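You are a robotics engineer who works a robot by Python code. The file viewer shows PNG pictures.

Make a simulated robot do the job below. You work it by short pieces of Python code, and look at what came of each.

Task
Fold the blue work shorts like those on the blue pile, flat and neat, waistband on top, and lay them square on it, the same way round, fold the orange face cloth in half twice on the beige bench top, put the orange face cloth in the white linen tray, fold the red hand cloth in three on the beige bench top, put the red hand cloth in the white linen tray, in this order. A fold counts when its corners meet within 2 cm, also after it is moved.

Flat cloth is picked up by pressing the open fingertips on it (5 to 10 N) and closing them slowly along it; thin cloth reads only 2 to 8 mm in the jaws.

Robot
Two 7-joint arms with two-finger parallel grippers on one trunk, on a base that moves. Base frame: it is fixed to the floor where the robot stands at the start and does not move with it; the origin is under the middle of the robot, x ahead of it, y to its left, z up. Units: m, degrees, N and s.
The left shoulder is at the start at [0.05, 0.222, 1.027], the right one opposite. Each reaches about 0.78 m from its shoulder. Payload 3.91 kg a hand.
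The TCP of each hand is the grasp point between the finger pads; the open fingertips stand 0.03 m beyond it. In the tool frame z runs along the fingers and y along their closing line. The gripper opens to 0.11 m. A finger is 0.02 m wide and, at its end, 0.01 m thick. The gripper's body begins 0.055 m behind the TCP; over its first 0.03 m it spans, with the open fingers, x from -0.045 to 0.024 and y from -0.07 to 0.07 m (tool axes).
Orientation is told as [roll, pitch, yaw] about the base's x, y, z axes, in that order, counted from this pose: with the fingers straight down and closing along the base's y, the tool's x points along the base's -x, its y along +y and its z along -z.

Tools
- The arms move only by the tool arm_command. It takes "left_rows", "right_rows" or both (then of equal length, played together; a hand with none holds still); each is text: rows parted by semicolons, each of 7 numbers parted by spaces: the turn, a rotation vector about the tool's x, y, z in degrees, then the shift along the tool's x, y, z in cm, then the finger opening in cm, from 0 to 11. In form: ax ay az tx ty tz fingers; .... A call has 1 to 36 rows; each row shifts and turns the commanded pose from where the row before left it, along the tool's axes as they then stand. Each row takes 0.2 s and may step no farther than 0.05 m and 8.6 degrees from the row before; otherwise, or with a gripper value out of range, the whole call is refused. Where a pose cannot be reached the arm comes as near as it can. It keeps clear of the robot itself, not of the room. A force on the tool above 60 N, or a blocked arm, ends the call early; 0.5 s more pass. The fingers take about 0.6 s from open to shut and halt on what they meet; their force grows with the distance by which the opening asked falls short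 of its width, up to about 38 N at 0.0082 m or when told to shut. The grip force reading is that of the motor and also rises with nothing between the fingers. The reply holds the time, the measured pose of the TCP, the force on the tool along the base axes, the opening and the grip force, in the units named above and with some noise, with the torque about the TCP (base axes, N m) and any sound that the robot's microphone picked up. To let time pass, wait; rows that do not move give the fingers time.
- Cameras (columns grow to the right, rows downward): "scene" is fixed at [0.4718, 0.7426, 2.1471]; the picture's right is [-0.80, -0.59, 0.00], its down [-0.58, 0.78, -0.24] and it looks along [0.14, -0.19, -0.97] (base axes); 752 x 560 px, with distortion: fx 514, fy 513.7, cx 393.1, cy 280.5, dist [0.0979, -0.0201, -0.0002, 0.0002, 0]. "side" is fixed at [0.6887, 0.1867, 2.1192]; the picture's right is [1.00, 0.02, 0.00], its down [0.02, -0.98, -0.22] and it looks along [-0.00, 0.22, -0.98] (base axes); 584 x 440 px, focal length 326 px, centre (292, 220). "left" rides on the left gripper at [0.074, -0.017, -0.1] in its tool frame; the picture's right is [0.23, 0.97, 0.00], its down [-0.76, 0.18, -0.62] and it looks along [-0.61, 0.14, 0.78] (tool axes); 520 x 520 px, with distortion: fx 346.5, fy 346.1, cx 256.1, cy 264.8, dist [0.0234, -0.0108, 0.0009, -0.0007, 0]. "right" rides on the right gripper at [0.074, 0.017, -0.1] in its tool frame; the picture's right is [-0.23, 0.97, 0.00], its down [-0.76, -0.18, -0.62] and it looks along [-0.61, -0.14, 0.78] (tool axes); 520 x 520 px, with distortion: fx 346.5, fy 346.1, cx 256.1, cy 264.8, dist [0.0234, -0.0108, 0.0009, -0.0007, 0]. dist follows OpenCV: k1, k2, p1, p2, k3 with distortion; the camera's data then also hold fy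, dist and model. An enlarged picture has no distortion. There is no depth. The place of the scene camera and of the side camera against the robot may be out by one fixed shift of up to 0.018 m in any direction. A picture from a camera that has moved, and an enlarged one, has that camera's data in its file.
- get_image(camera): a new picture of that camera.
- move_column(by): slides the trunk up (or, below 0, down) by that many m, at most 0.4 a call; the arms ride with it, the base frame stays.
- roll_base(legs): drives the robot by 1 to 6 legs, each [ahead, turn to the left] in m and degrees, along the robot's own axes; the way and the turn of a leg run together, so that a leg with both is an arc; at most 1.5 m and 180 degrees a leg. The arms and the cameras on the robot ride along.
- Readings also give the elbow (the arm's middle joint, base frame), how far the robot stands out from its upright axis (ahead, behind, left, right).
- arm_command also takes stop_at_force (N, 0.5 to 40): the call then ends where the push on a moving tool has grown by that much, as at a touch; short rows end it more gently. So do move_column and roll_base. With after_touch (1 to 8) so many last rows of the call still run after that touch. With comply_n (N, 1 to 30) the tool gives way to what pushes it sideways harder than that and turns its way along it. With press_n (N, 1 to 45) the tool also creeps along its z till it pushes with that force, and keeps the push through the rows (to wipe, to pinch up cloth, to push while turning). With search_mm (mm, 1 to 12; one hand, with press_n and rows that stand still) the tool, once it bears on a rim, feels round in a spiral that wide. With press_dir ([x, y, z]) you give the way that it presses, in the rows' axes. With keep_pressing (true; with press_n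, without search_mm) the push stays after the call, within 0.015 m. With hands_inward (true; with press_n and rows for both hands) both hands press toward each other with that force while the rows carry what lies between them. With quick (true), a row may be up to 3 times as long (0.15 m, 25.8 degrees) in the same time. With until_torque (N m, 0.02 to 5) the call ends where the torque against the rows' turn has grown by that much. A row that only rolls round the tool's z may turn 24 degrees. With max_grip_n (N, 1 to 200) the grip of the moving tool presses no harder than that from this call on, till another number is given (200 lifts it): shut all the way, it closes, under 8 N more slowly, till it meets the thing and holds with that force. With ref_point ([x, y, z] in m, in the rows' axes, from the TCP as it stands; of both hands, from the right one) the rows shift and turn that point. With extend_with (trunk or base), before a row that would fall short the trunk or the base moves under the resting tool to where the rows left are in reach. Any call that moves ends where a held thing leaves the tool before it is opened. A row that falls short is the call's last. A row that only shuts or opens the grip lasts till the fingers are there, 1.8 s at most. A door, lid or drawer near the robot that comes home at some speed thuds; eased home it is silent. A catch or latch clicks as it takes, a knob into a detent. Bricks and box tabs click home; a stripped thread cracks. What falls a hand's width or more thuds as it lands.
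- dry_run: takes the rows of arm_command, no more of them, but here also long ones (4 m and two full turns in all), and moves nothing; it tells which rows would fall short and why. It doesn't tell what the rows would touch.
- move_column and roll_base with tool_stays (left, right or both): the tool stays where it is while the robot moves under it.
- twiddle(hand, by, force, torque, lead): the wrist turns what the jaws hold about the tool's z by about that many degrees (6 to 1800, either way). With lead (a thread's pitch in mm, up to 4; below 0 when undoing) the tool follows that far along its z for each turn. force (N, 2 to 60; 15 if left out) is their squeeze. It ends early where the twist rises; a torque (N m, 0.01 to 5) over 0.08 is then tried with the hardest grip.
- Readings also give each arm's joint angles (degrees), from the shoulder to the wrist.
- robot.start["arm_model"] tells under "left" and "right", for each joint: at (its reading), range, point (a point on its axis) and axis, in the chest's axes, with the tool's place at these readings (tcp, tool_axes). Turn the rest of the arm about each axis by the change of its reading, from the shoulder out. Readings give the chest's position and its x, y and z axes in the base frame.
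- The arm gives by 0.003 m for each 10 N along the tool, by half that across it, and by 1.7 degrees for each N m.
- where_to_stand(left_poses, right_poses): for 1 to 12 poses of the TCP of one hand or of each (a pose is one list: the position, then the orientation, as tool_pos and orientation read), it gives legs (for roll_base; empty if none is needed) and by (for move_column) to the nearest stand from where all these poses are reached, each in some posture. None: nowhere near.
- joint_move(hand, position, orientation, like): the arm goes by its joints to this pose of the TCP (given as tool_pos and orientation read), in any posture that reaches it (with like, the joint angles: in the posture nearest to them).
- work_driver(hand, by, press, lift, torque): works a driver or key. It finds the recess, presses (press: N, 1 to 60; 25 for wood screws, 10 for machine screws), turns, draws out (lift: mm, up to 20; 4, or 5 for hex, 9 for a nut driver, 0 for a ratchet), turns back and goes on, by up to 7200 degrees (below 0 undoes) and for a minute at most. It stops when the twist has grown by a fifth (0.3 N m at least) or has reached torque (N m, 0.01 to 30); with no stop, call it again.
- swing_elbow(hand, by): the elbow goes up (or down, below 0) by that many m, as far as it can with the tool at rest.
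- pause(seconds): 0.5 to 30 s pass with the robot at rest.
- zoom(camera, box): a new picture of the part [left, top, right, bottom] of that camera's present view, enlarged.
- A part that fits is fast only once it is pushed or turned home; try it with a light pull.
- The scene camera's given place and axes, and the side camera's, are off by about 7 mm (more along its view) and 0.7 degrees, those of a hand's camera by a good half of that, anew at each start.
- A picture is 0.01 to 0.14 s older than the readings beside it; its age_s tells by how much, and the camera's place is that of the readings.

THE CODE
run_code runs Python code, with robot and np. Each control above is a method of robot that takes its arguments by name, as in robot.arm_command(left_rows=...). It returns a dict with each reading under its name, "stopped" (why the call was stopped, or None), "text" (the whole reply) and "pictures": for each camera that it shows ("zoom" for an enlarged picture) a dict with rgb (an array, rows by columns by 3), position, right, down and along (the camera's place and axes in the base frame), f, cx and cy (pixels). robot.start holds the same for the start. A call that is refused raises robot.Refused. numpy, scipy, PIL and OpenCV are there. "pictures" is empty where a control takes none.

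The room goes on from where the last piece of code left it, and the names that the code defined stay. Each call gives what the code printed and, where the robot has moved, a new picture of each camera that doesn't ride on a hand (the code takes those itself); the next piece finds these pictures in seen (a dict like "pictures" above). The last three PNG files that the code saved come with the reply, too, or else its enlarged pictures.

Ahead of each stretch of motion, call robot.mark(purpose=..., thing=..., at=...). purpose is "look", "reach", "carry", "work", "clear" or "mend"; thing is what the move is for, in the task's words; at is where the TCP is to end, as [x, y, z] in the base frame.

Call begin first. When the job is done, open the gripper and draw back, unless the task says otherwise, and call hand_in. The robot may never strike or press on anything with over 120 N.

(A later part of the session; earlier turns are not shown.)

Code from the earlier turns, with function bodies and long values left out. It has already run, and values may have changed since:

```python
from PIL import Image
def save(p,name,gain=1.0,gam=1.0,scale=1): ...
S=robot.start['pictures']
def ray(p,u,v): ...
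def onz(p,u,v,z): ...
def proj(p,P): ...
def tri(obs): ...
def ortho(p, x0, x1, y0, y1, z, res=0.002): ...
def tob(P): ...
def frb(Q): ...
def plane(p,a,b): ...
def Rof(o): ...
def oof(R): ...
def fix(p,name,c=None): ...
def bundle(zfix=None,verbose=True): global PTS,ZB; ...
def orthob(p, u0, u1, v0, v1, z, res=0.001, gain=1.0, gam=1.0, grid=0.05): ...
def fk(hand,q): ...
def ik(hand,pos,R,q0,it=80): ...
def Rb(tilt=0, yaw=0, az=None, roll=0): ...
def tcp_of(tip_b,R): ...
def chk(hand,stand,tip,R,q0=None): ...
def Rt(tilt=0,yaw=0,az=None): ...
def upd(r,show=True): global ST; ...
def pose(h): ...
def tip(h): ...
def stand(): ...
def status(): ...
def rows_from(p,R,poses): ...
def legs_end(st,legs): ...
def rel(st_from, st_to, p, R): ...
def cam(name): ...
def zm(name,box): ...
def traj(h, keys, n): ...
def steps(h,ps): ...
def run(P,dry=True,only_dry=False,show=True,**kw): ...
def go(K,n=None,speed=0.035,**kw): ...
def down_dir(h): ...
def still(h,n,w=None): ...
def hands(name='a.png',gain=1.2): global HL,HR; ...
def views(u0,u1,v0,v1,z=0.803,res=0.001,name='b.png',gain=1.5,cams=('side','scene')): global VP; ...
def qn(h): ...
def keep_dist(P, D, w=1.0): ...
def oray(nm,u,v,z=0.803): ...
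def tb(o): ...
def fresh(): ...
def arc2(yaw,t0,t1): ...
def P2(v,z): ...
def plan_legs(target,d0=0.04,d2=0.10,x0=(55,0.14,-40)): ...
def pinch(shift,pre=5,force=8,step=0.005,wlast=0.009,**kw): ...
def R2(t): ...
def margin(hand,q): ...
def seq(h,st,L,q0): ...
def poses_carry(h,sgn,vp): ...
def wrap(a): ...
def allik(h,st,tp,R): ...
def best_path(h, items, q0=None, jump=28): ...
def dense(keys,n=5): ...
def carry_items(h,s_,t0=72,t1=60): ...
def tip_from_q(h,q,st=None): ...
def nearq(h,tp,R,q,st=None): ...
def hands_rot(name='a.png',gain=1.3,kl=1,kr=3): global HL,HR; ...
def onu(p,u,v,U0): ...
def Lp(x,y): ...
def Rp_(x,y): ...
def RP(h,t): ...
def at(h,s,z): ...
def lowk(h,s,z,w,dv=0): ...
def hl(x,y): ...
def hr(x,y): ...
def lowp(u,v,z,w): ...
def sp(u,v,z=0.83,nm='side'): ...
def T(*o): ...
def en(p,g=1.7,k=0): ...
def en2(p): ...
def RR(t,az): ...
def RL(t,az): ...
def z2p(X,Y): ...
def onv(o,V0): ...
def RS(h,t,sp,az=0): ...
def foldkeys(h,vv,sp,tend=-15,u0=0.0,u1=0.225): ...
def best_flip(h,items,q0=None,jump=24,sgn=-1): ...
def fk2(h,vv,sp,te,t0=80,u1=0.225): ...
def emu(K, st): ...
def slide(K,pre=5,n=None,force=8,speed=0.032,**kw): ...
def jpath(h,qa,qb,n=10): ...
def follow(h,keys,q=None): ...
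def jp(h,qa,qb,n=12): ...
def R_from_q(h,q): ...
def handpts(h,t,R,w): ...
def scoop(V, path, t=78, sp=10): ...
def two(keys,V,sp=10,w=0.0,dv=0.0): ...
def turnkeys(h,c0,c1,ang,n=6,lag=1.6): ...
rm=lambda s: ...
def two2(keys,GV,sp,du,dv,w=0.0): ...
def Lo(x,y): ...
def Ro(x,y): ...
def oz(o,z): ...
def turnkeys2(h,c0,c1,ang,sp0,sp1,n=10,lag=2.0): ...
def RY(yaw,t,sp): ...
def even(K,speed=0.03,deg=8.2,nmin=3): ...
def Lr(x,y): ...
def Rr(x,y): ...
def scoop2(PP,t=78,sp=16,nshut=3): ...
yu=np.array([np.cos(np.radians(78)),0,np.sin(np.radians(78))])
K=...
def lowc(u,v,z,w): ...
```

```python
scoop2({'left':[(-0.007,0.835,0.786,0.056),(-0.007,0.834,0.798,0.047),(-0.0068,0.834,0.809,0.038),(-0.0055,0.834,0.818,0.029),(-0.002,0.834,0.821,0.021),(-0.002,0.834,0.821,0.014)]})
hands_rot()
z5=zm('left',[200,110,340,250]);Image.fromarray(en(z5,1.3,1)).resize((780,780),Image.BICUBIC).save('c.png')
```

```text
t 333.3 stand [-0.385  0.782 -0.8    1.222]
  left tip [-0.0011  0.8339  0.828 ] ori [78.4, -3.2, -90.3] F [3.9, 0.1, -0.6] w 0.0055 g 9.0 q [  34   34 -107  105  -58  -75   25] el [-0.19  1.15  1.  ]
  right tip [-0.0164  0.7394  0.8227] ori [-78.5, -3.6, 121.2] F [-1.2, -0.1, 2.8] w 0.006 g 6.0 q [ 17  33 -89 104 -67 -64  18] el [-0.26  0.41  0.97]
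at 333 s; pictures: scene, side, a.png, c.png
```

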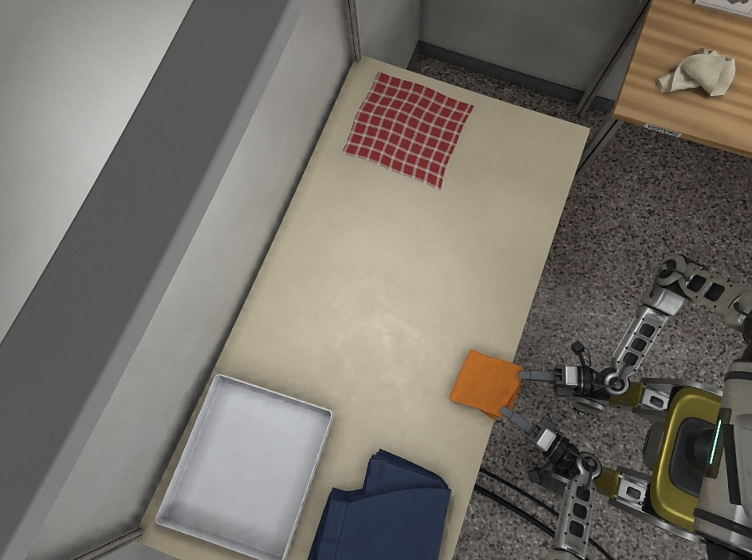

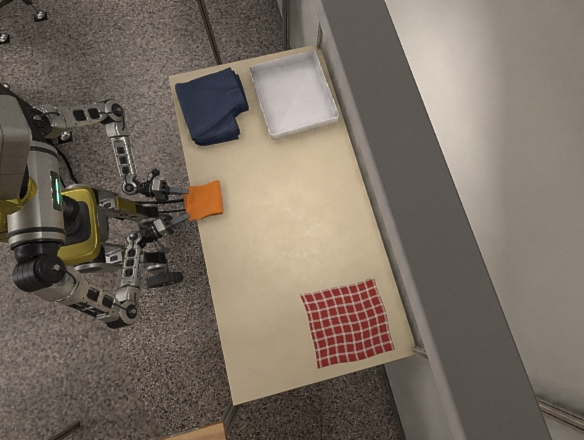

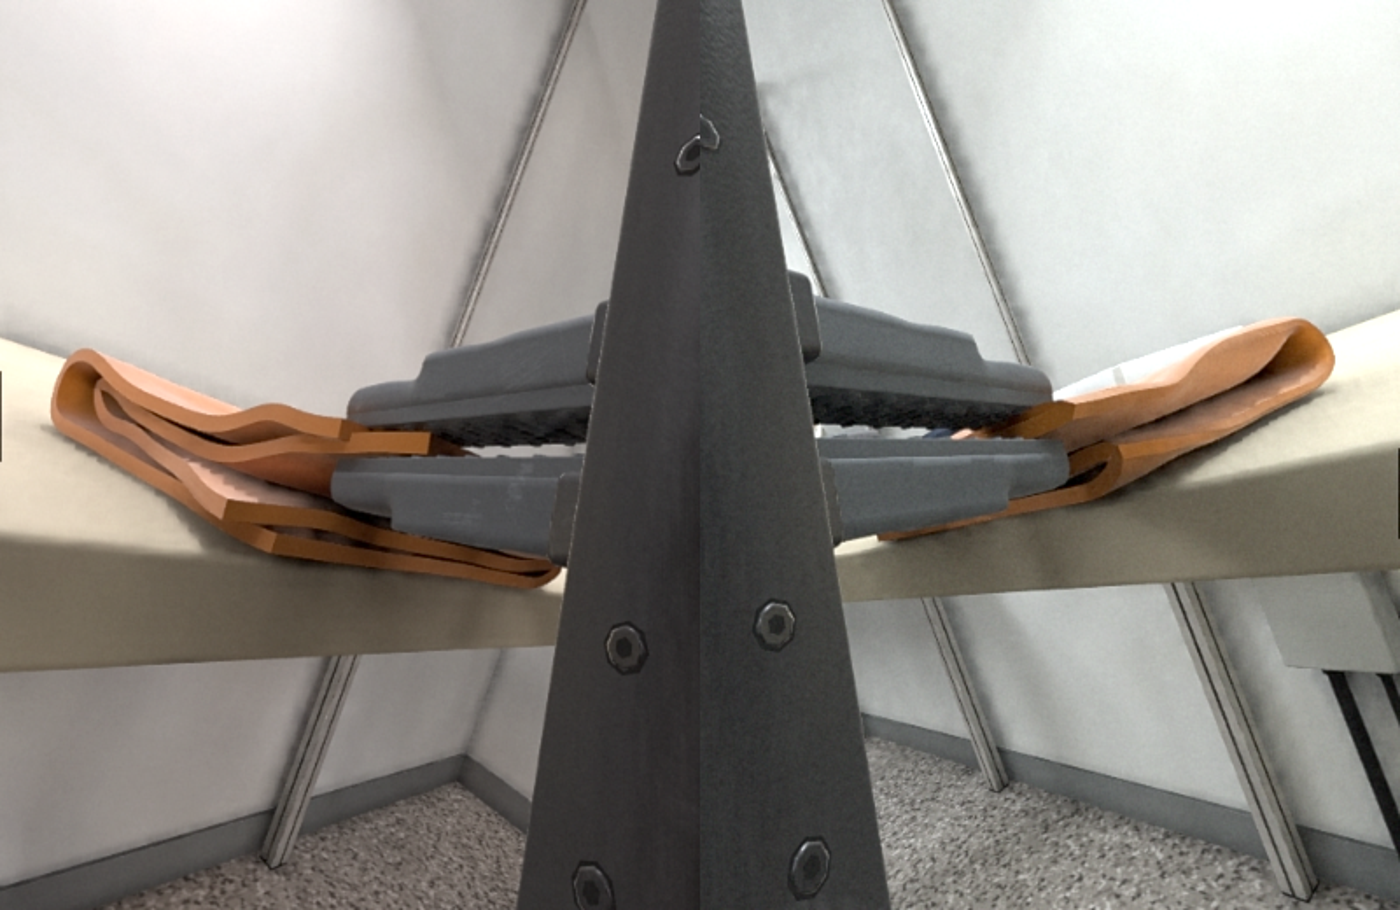

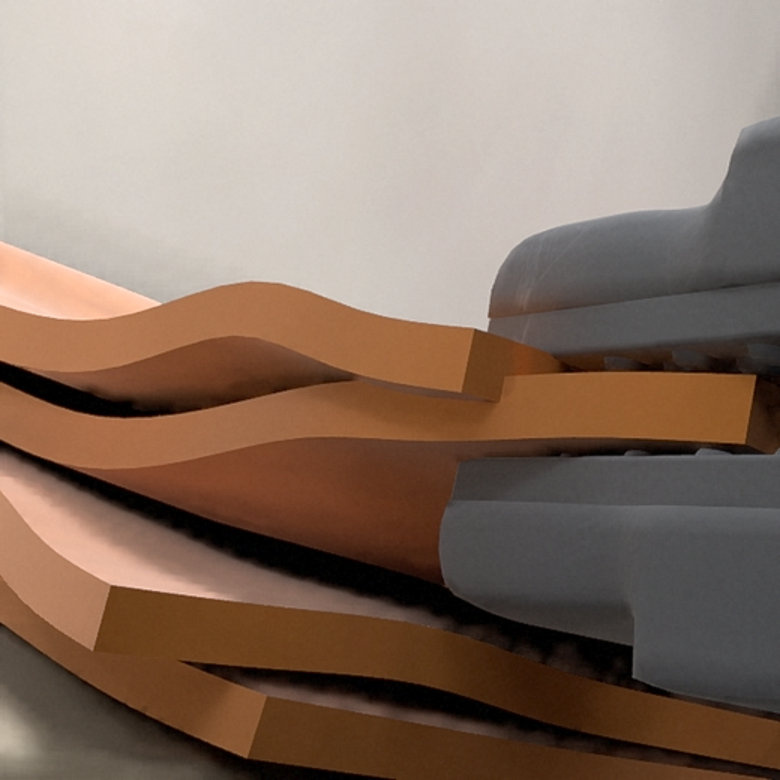

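```python
ku=[(0.14,0.018,0.872,68),(0.3,0.066,0.908,48),(0.46,0.122,0.919,28),(0.6,0.163,0.912,17),(0.73,0.194,0.885,12),(0.89,0.228,0.843,13),(1,0.241,0.823,16)]
K={'left':[(f,[u,0.834+0.002*f,z],RS('left',t,16),0) for f,u,z,t in ku],
   'right':[(f,[u-0.013+0.02*min(1,f*1.6),0.7395+0.002*f,z],RS('right',t+3*f,16),0) for f,u,z,t in ku]}
P=even(K,speed=0.02);print(len(P['left']))
robot.mark(purpose='mend',thing='orange face cloth',at=[float(x) for x in tcp_of(K['right'][-1][1],K['right'][-1][2])])
run(P)
hands()
views(-0.05,0.35,0.6,1.0,z=0.806,res=0.0005,gain=1.2)
```

```text
19
t 337.6 stand [-0.386  0.782 -0.8    1.221]
  left tip [0.2405 0.8366 0.8233] ori [16.5, -15.7, -78.8] F [1.8, -0.4, 0.0] w 0.0055 g 8.7 q [ 67  11 -83  42  78 -53 -61] el [-0.06  1.03  1.11]
  right tip [0.2478 0.7406 0.8233] ori [-19.7, -15.1, 110.5] F [-1.4, -0.1, 0.9] w 0.006 g 5.5 q [ 60   4 -62  38  58 -57 -65] el [-0.08  0.55  1.08]
at 338 s; pictures: scene, side, a.png, b.png
```

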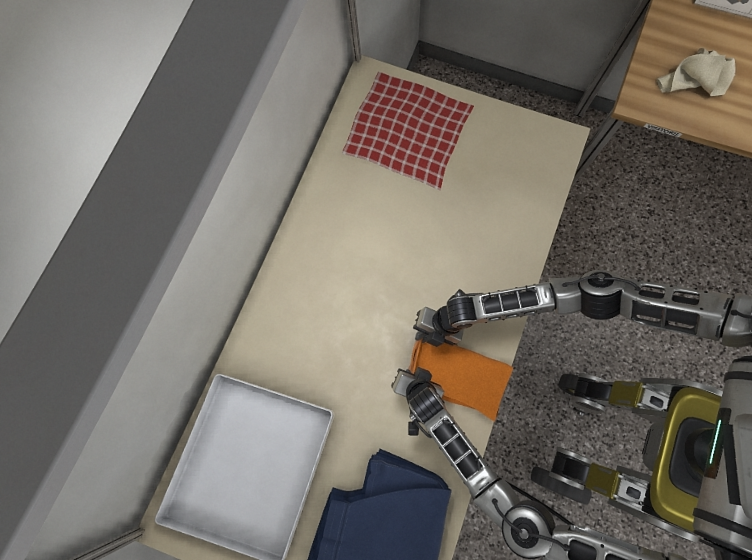

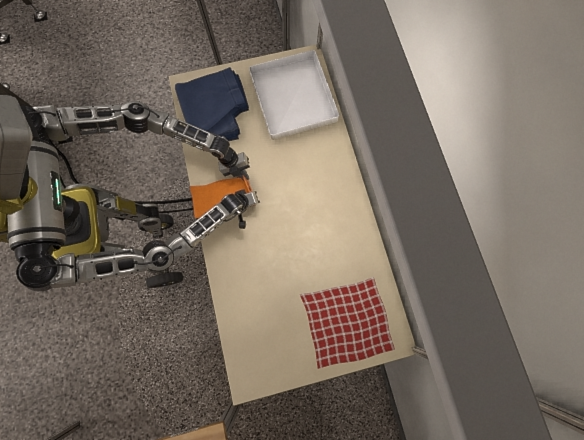

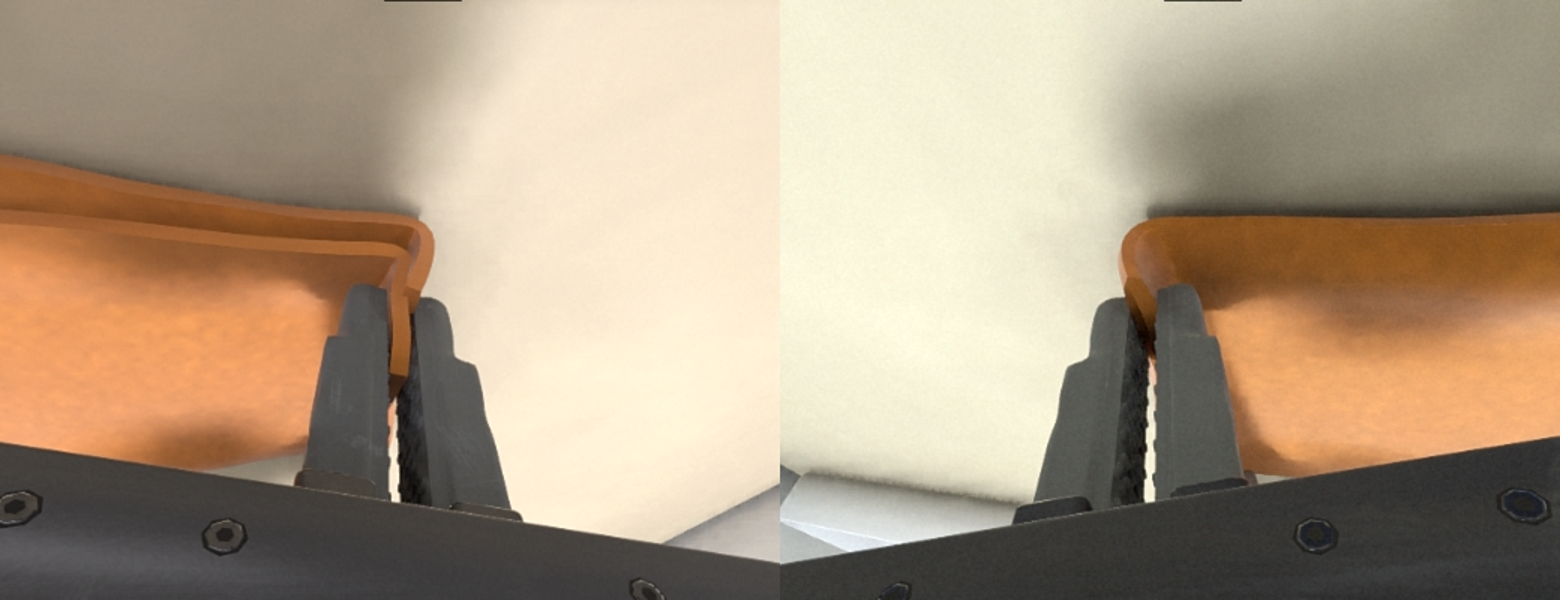

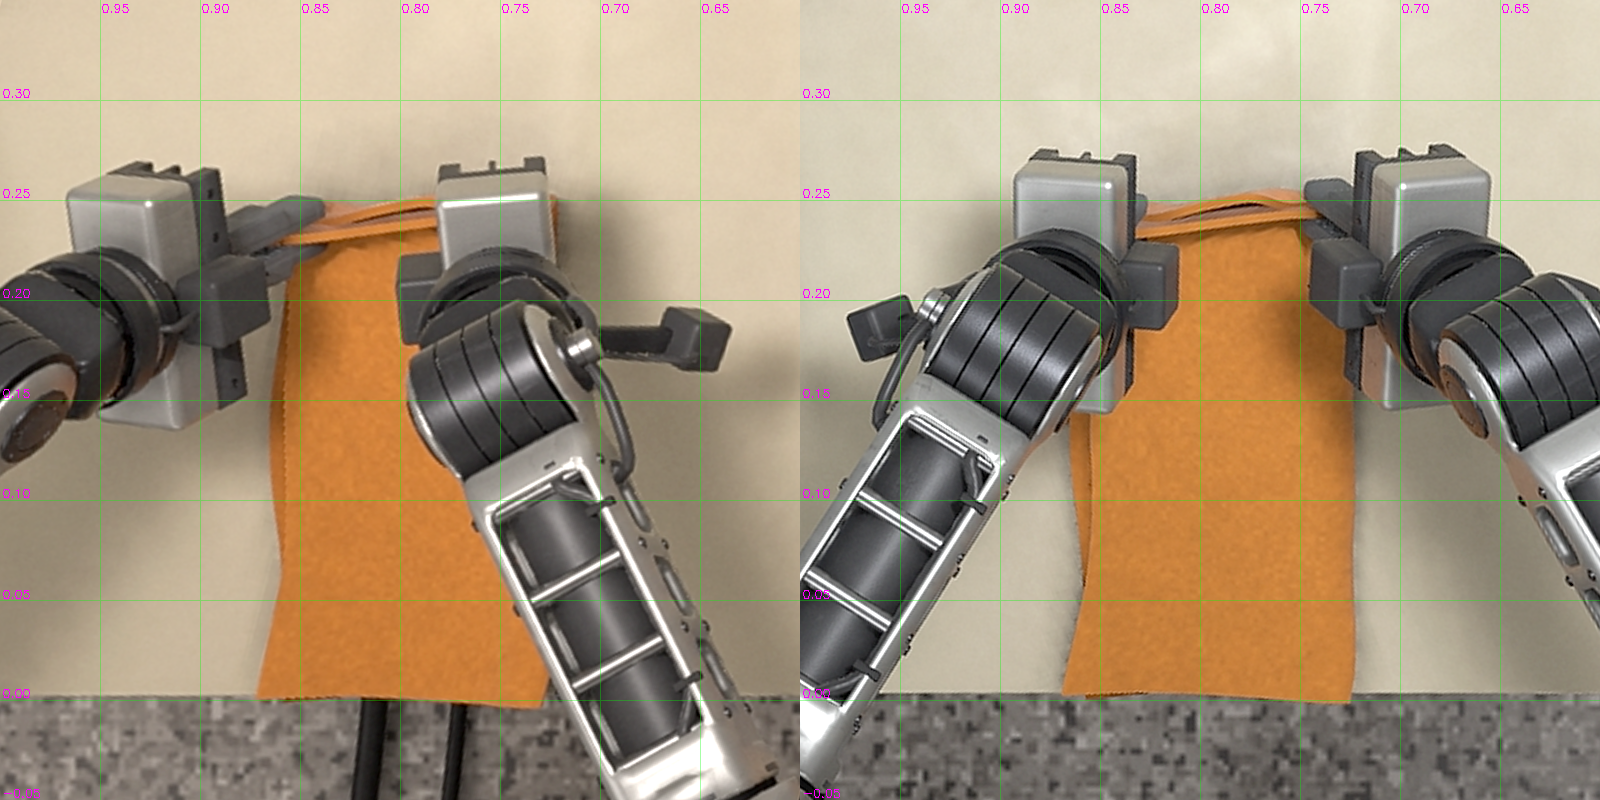

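```python
views(-0.03,0.07,0.8,0.9,z=0.804,res=0.0002,gain=1.3,name='c.png')
go({'left':[(1,[0.2505,0.8366,0.823],RS('left',19,16),0)]},n=3)
hands()
views(-0.03,0.07,0.8,0.9,z=0.804,res=0.0002,gain=1.3)
```

```text
t 338.5 stand [-0.386  0.782 -0.8    1.221]
  left tip [0.251  0.8367 0.8228] ori [19.8, -15.2, -80.1] F [0.8, -0.7, -0.6] w 0.0055 g 8.4 q [ 66  10 -83  42  77 -50 -62] el [-0.06  1.03  1.1 ]
  right tip [0.2476 0.7403 0.8233] ori [-19.7, -15.0, 110.4] F [1.4, 0.6, 1.0] w 0.006 g 5.6 q [ 60   4 -63  38  58 -57 -65] el [-0.08  0.55  1.08]
at 339 s; pictures: scene, side, c.png, a.png, b.png
```

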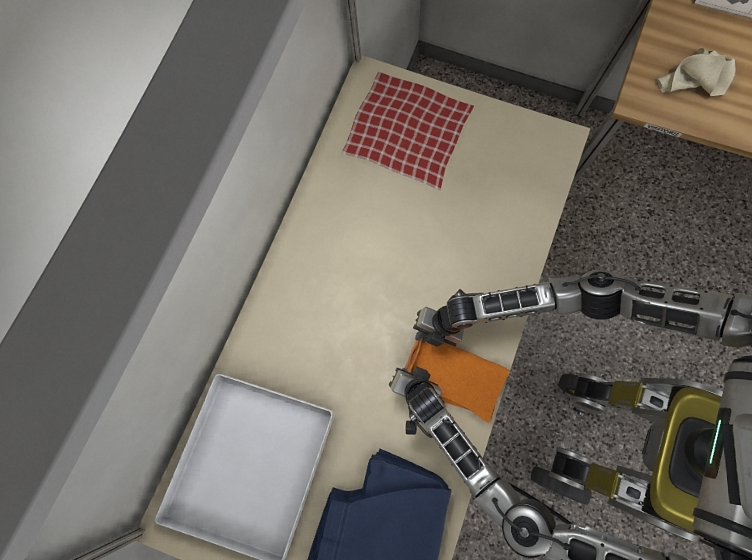

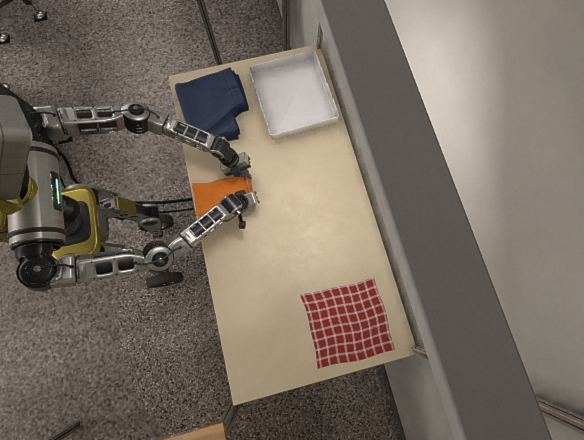

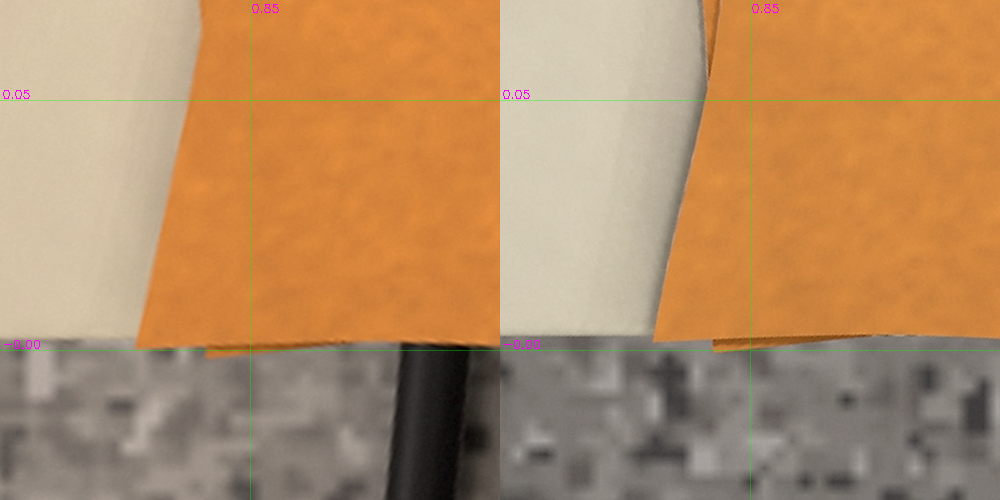

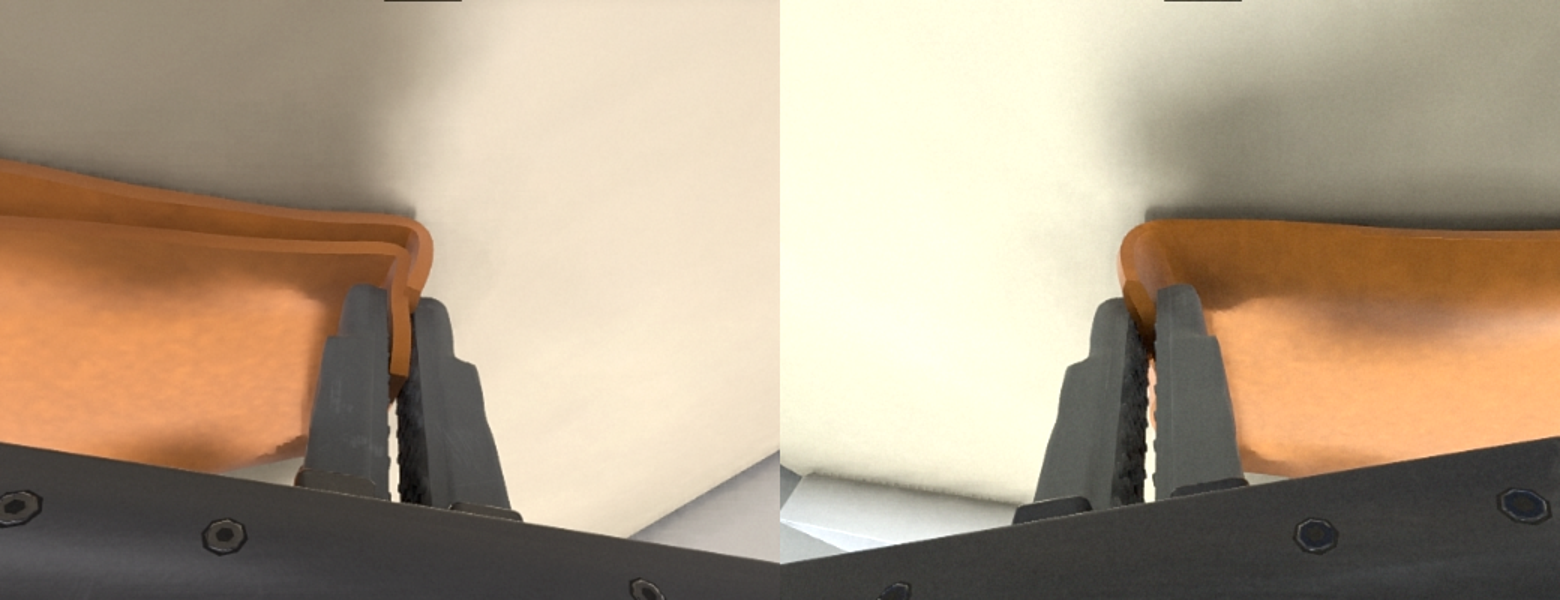

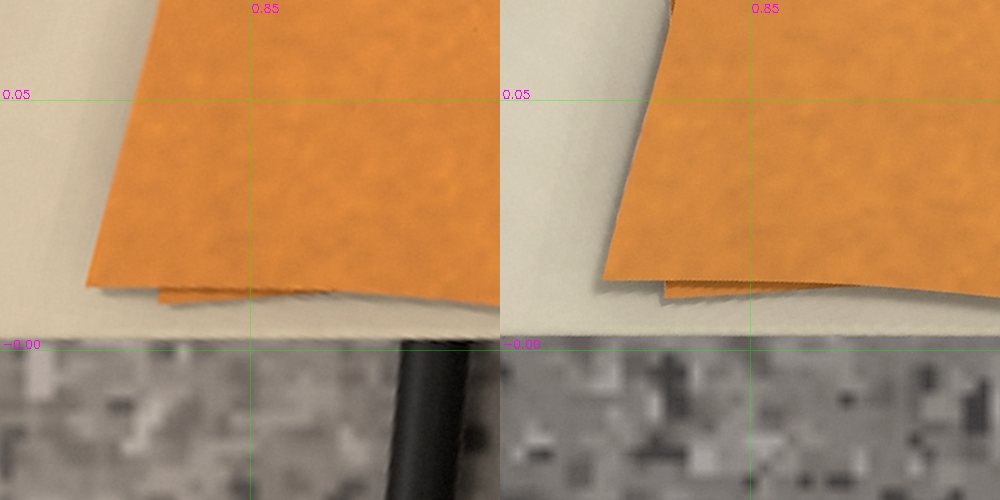

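```python
t0=tip('left');R0=pose('left')[1];yf=np.array([np.cos(np.radians(19)),0,np.sin(np.radians(19))])
run({'left':[(tcp_of(t0-yf*0.003,R0),R0,0.015)]*2})
hands()
z5=zm('left',[200,120,340,280]);Image.fromarray(en(z5,1.3,0)).resize((780,780),Image.BICUBIC).save('c.png')
```

```text
t 339.1 stand [-0.386  0.782 -0.8    1.221]
  left tip [0.2484 0.8365 0.8222] ori [19.8, -15.2, -80.1] F [2.9, 0.2, -0.4] w 0.0145 g 0.1 q [ 66  11 -83  43  76 -50 -61] el [-0.06  1.04  1.1 ]
  right tip [0.2476 0.7404 0.8233] ori [-19.7, -15.0, 110.4] F [1.3, 0.6, 0.9] w 0.006 g 5.7 q [ 60   4 -63  38  58 -57 -65] el [-0.08  0.55  1.08]
at 339 s; pictures: scene, side, a.png, c.png
```

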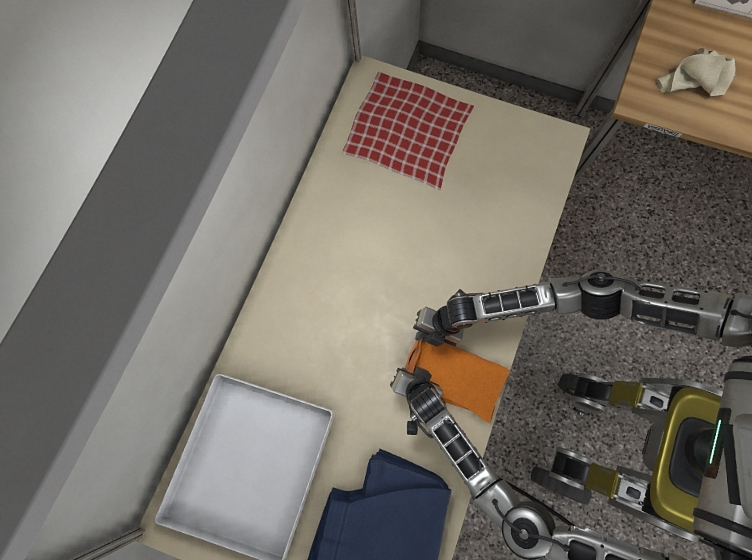

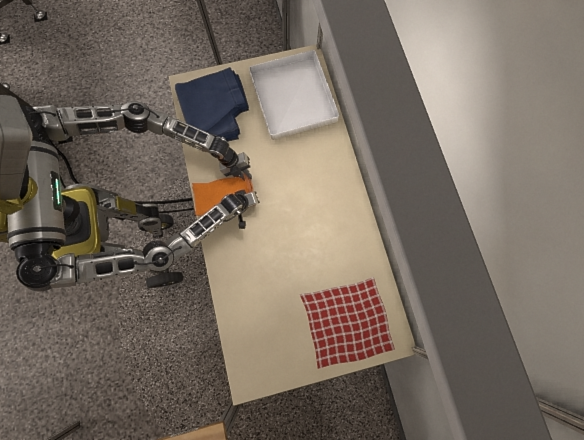

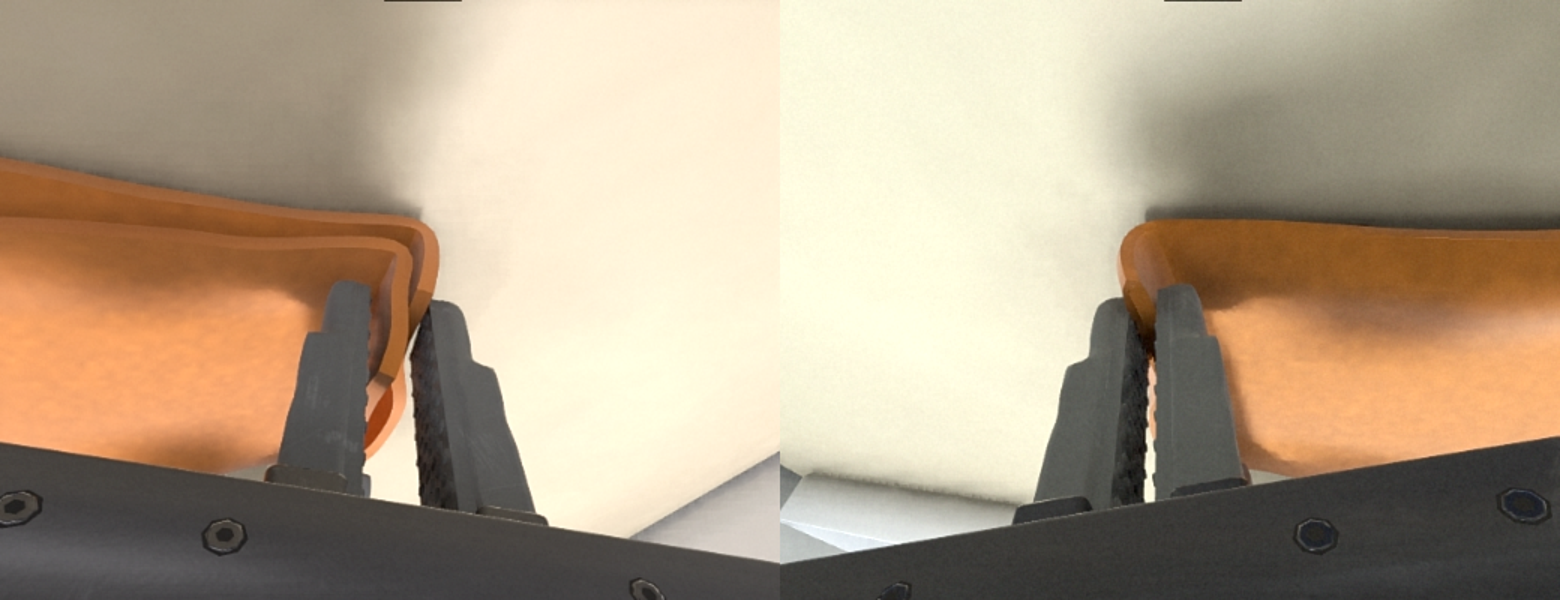

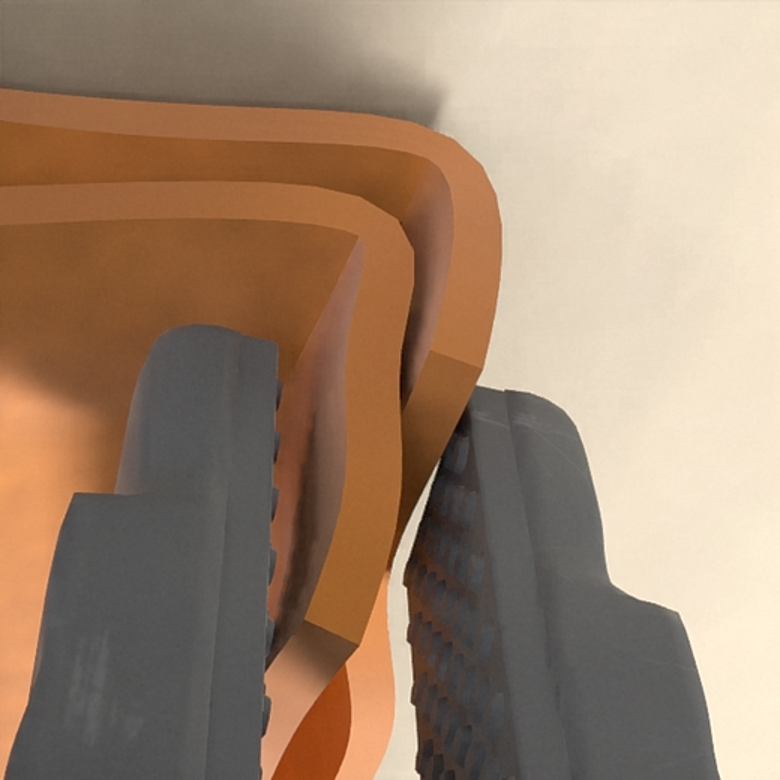

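```python
def nr(u,z,w): return (tcp_of(np.array([u,0.8365,z])+yf*w/2,R0),R0,w)
run({'left':[nr(0.2416,0.8198,0.023),nr(0.242,0.817,0.023),nr(0.243,0.8132,0.023),nr(0.243,0.8132,0.018),nr(0.243,0.8132,0.013)]+[(nr(0.243,0.8132,0.007)[0],R0,0.0)]*2})
hands()
z5=zm('left',[200,120,340,280]);Image.fromarray(en(z5,1.3,0)).resize((780,780),Image.BICUBIC).save('c.png')
```

```text
t 340.8 stand [-0.386  0.782 -0.8    1.221]
  left tip [0.2459 0.8367 0.8143] ori [19.9, -15.2, -80.2] F [3.4, 0.3, 0.3] w 0.0044 g 38.0 q [ 65  11 -83  43  76 -49 -61] el [-0.06  1.04  1.1 ]
  right tip [0.2476 0.7404 0.8234] ori [-19.7, -15.1, 110.5] F [1.2, 0.5, 0.9] w 0.006 g 5.1 q [ 60   4 -63  38  58 -57 -65] el [-0.08  0.55  1.08]
at 341 s; pictures: scene, side, a.png, c.png
```

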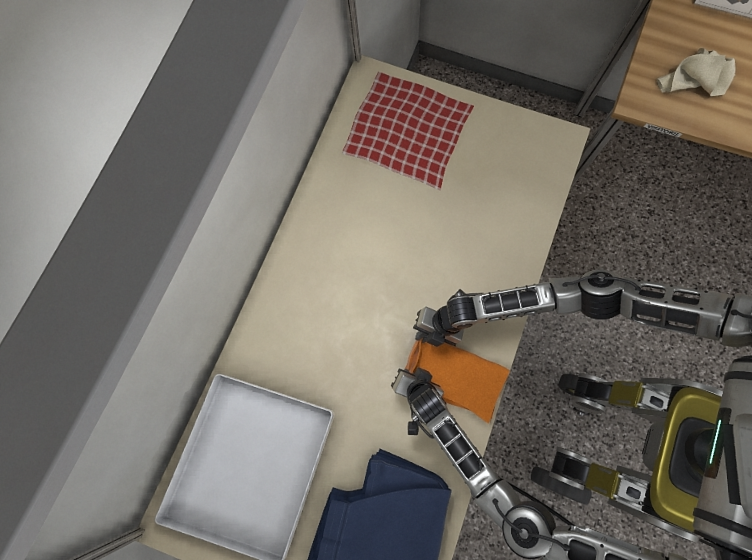

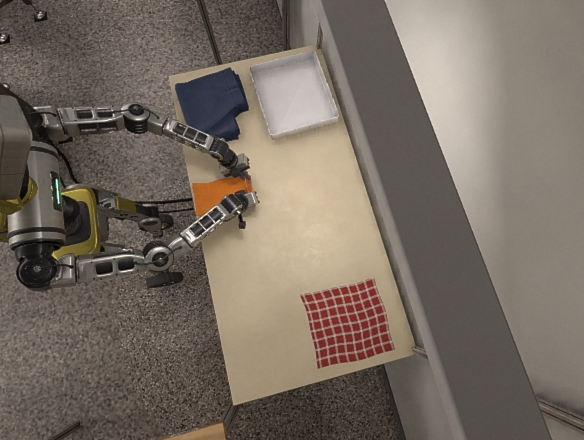

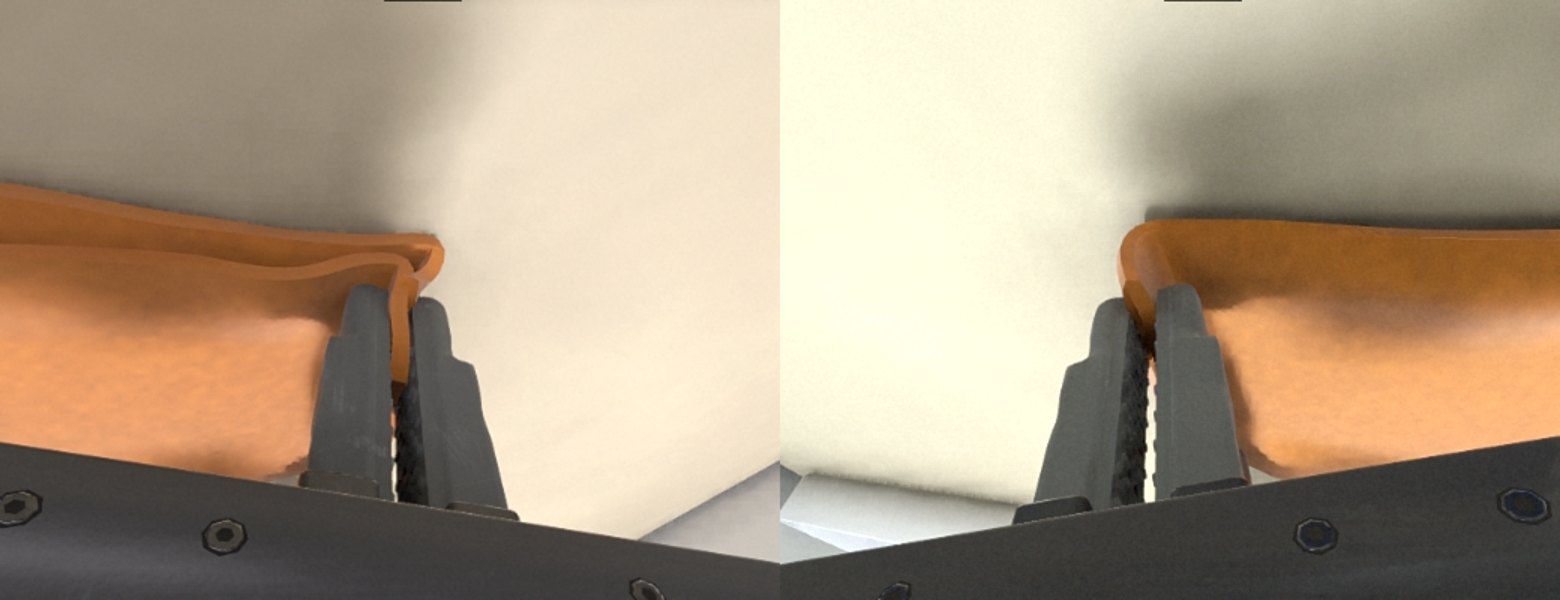

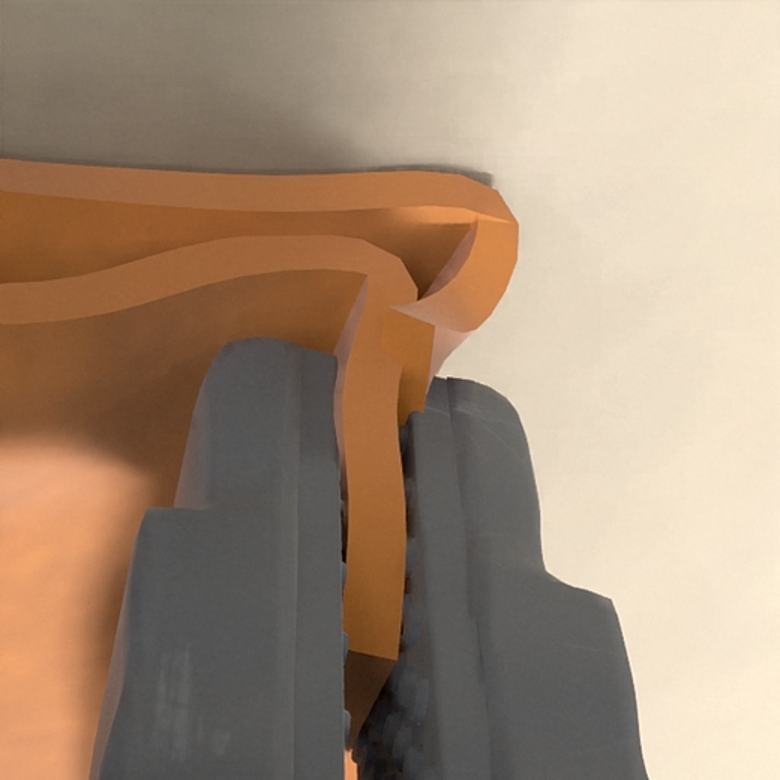

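```python
status()
import inspect
views(-0.1,0.4,0.6,1.0,0.803,0.0006)
```

```text
t 340.8 stand [-0.386  0.782 -0.8    1.221]
  left tip [0.2459 0.8367 0.8143] ori [19.9, -15.2, -80.2] F [3.4, 0.3, 0.3] w 0.0044 g 38.0 q [ 65  11 -83  43  76 -49 -61] el [-0.06  1.04  1.1 ]
  right tip [0.2476 0.7404 0.8234] ori [-19.7, -15.1, 110.5] F [1.2, 0.5, 0.9] w 0.006 g 5.1 q [ 60   4 -63  38  58 -57 -65] el [-0.08  0.55  1.08]
at 341 s; pictures: b.png
```

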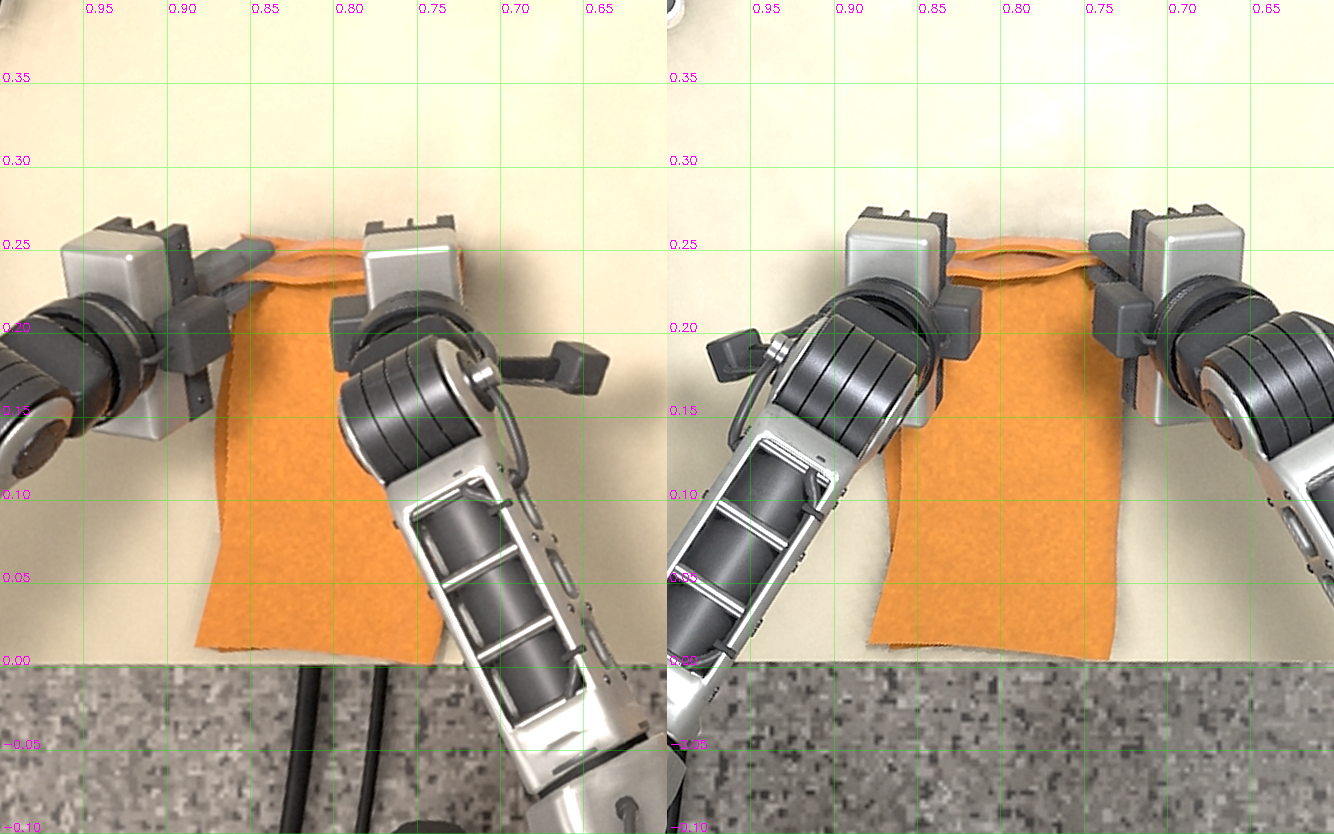

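```python
hands()
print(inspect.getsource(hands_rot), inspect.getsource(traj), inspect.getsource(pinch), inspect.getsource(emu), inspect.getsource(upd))
hands_rot()
```

```text
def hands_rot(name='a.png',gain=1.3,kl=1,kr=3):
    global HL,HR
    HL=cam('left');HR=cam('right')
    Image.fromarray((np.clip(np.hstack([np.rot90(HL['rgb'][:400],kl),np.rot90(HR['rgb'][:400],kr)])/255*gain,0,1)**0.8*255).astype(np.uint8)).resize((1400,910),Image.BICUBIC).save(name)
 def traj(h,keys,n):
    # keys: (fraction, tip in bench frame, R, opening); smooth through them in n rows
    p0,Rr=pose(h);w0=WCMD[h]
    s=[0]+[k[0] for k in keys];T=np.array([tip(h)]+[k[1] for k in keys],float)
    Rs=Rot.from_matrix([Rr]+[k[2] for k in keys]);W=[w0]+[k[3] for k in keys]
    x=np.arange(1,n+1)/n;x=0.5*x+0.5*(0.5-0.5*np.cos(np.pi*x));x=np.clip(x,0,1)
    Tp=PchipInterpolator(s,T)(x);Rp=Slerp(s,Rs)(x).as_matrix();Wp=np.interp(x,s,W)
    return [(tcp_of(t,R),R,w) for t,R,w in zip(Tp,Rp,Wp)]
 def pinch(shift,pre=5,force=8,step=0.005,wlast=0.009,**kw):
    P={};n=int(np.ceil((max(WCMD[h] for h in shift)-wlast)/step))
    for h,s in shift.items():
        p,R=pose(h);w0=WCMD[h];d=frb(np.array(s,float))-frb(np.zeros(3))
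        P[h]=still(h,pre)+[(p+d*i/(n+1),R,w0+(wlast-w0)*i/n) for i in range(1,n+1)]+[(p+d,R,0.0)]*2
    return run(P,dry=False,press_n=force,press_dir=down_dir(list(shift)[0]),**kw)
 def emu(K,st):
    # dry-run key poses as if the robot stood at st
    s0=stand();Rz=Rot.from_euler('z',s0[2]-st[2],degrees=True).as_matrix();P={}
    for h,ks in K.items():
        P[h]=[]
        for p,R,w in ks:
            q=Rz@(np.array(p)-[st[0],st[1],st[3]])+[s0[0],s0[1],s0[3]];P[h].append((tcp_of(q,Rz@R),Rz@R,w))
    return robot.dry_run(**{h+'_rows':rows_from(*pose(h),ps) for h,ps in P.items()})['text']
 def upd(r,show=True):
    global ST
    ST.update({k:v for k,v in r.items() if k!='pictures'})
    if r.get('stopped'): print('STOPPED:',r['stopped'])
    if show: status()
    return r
at 341 s; pictures: a.png
```

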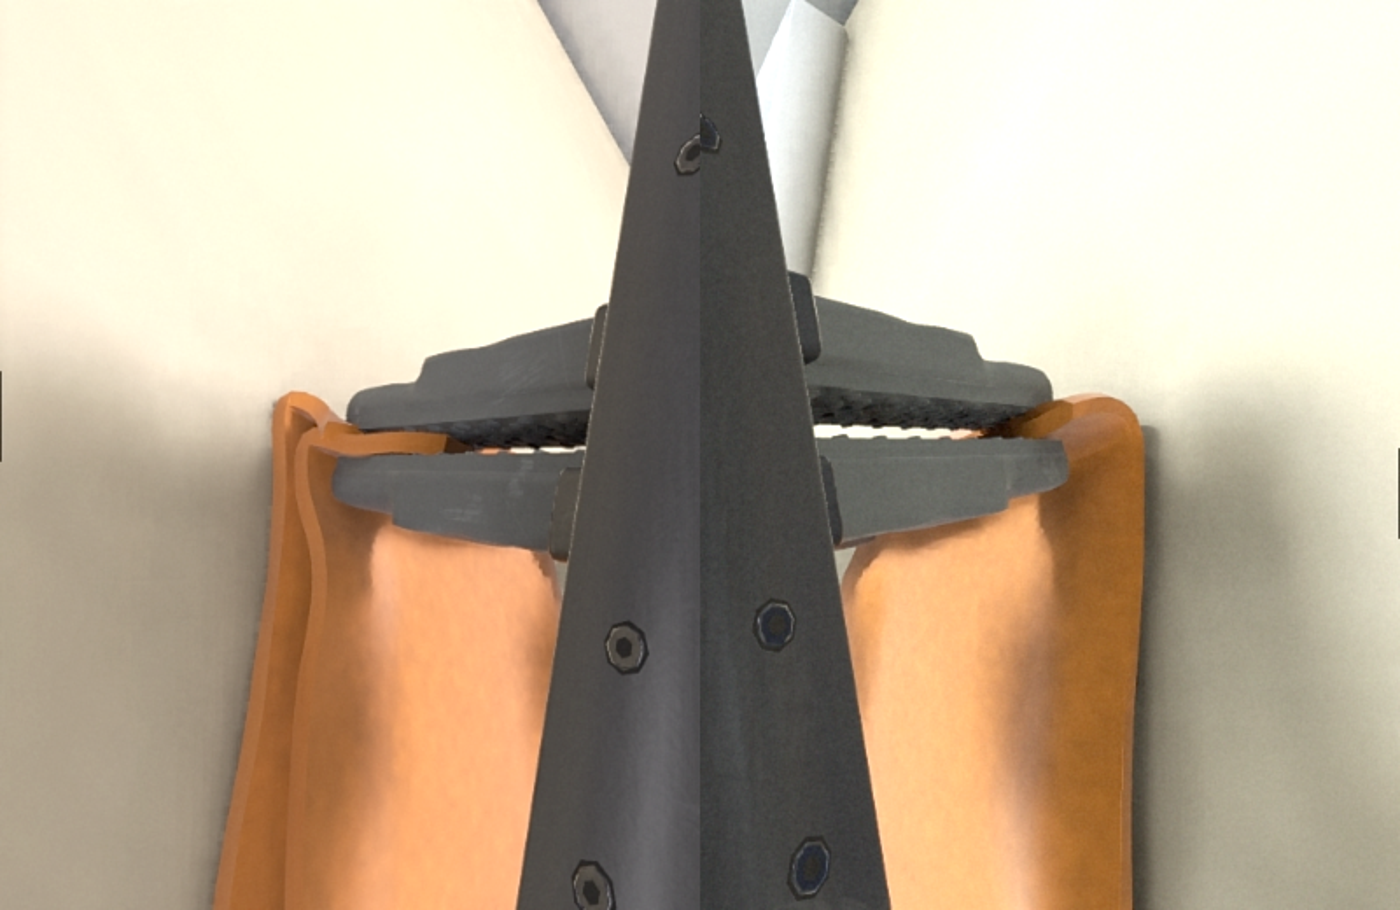

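```python
K={'left':[(0.22,[0.260,0.8367,0.821],RS('left',25,16),0.016),(0.5,[0.290,0.8367,0.836],RS('left',34,16),0.055),(0.72,[0.312,0.842,0.858],RS('left',40,16),0.07),(1,[0.27,0.87,0.93],RS('left',36,16),0.07)],
   'right':[(0.22,[0.260,0.7404,0.825],RS('right',25,16),0.016),(0.5,[0.290,0.7404,0.836],RS('right',34,16),0.055),(0.72,[0.312,0.735,0.858],RS('right',40,16),0.07),(1,[0.27,0.71,0.93],RS('right',36,16),0.07)]}
P=even(K,speed=0.016)
print(len(P['left']))
run(P,only_dry=True)
```

```text
12
DRY: every row is in reach {'left': array([0.016, 4.978]), 'right': array([0.016, 5.057])}
at 341 s; pictures: scene, side
```

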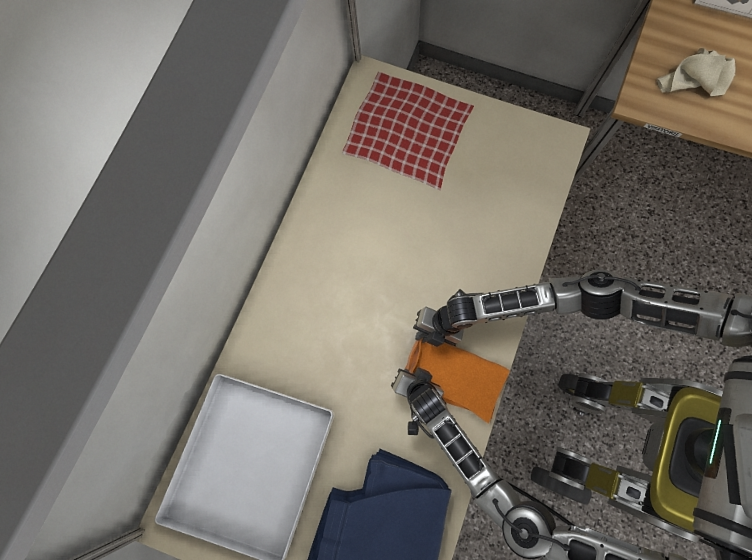

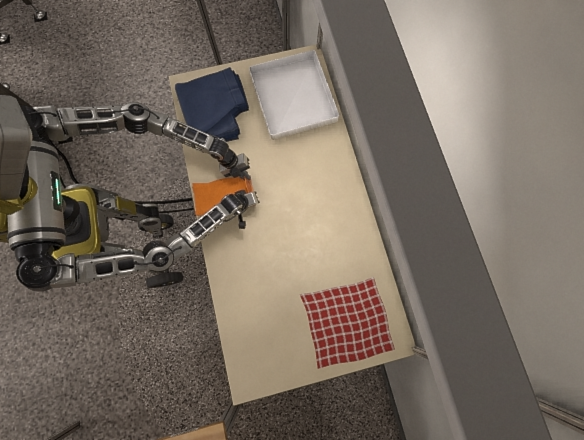

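```python
robot.mark(purpose='mend',thing='orange face cloth',at=list(map(float,P['left'][-1][0])))
run(P,max_grip_n=200)
S['side']=cam('side');S['scene']=cam('scene')
views(-0.1,0.4,0.6,1.0,0.805,0.0006)
hands_rot()
```

```text
t 343.7 stand [-0.386  0.782 -0.8    1.221]
  left tip [0.2699 0.87   0.9298] ori [37.3, -12.7, -84.1] F [3.1, 0.7, -0.1] w 0.0704 g 0.0 q [ 75  28 -88  72  61 -45 -41] el [-0.07  1.12  1.15]
  right tip [0.2701 0.7108 0.9303] ori [-37.1, -12.5, 115.0] F [1.3, 0.0, 0.8] w 0.0699 g 0.0 q [ 62  19 -65  68  48 -56 -51] el [-0.08  0.47  1.1 ]
at 344 s; pictures: scene, side, b.png, a.png
```

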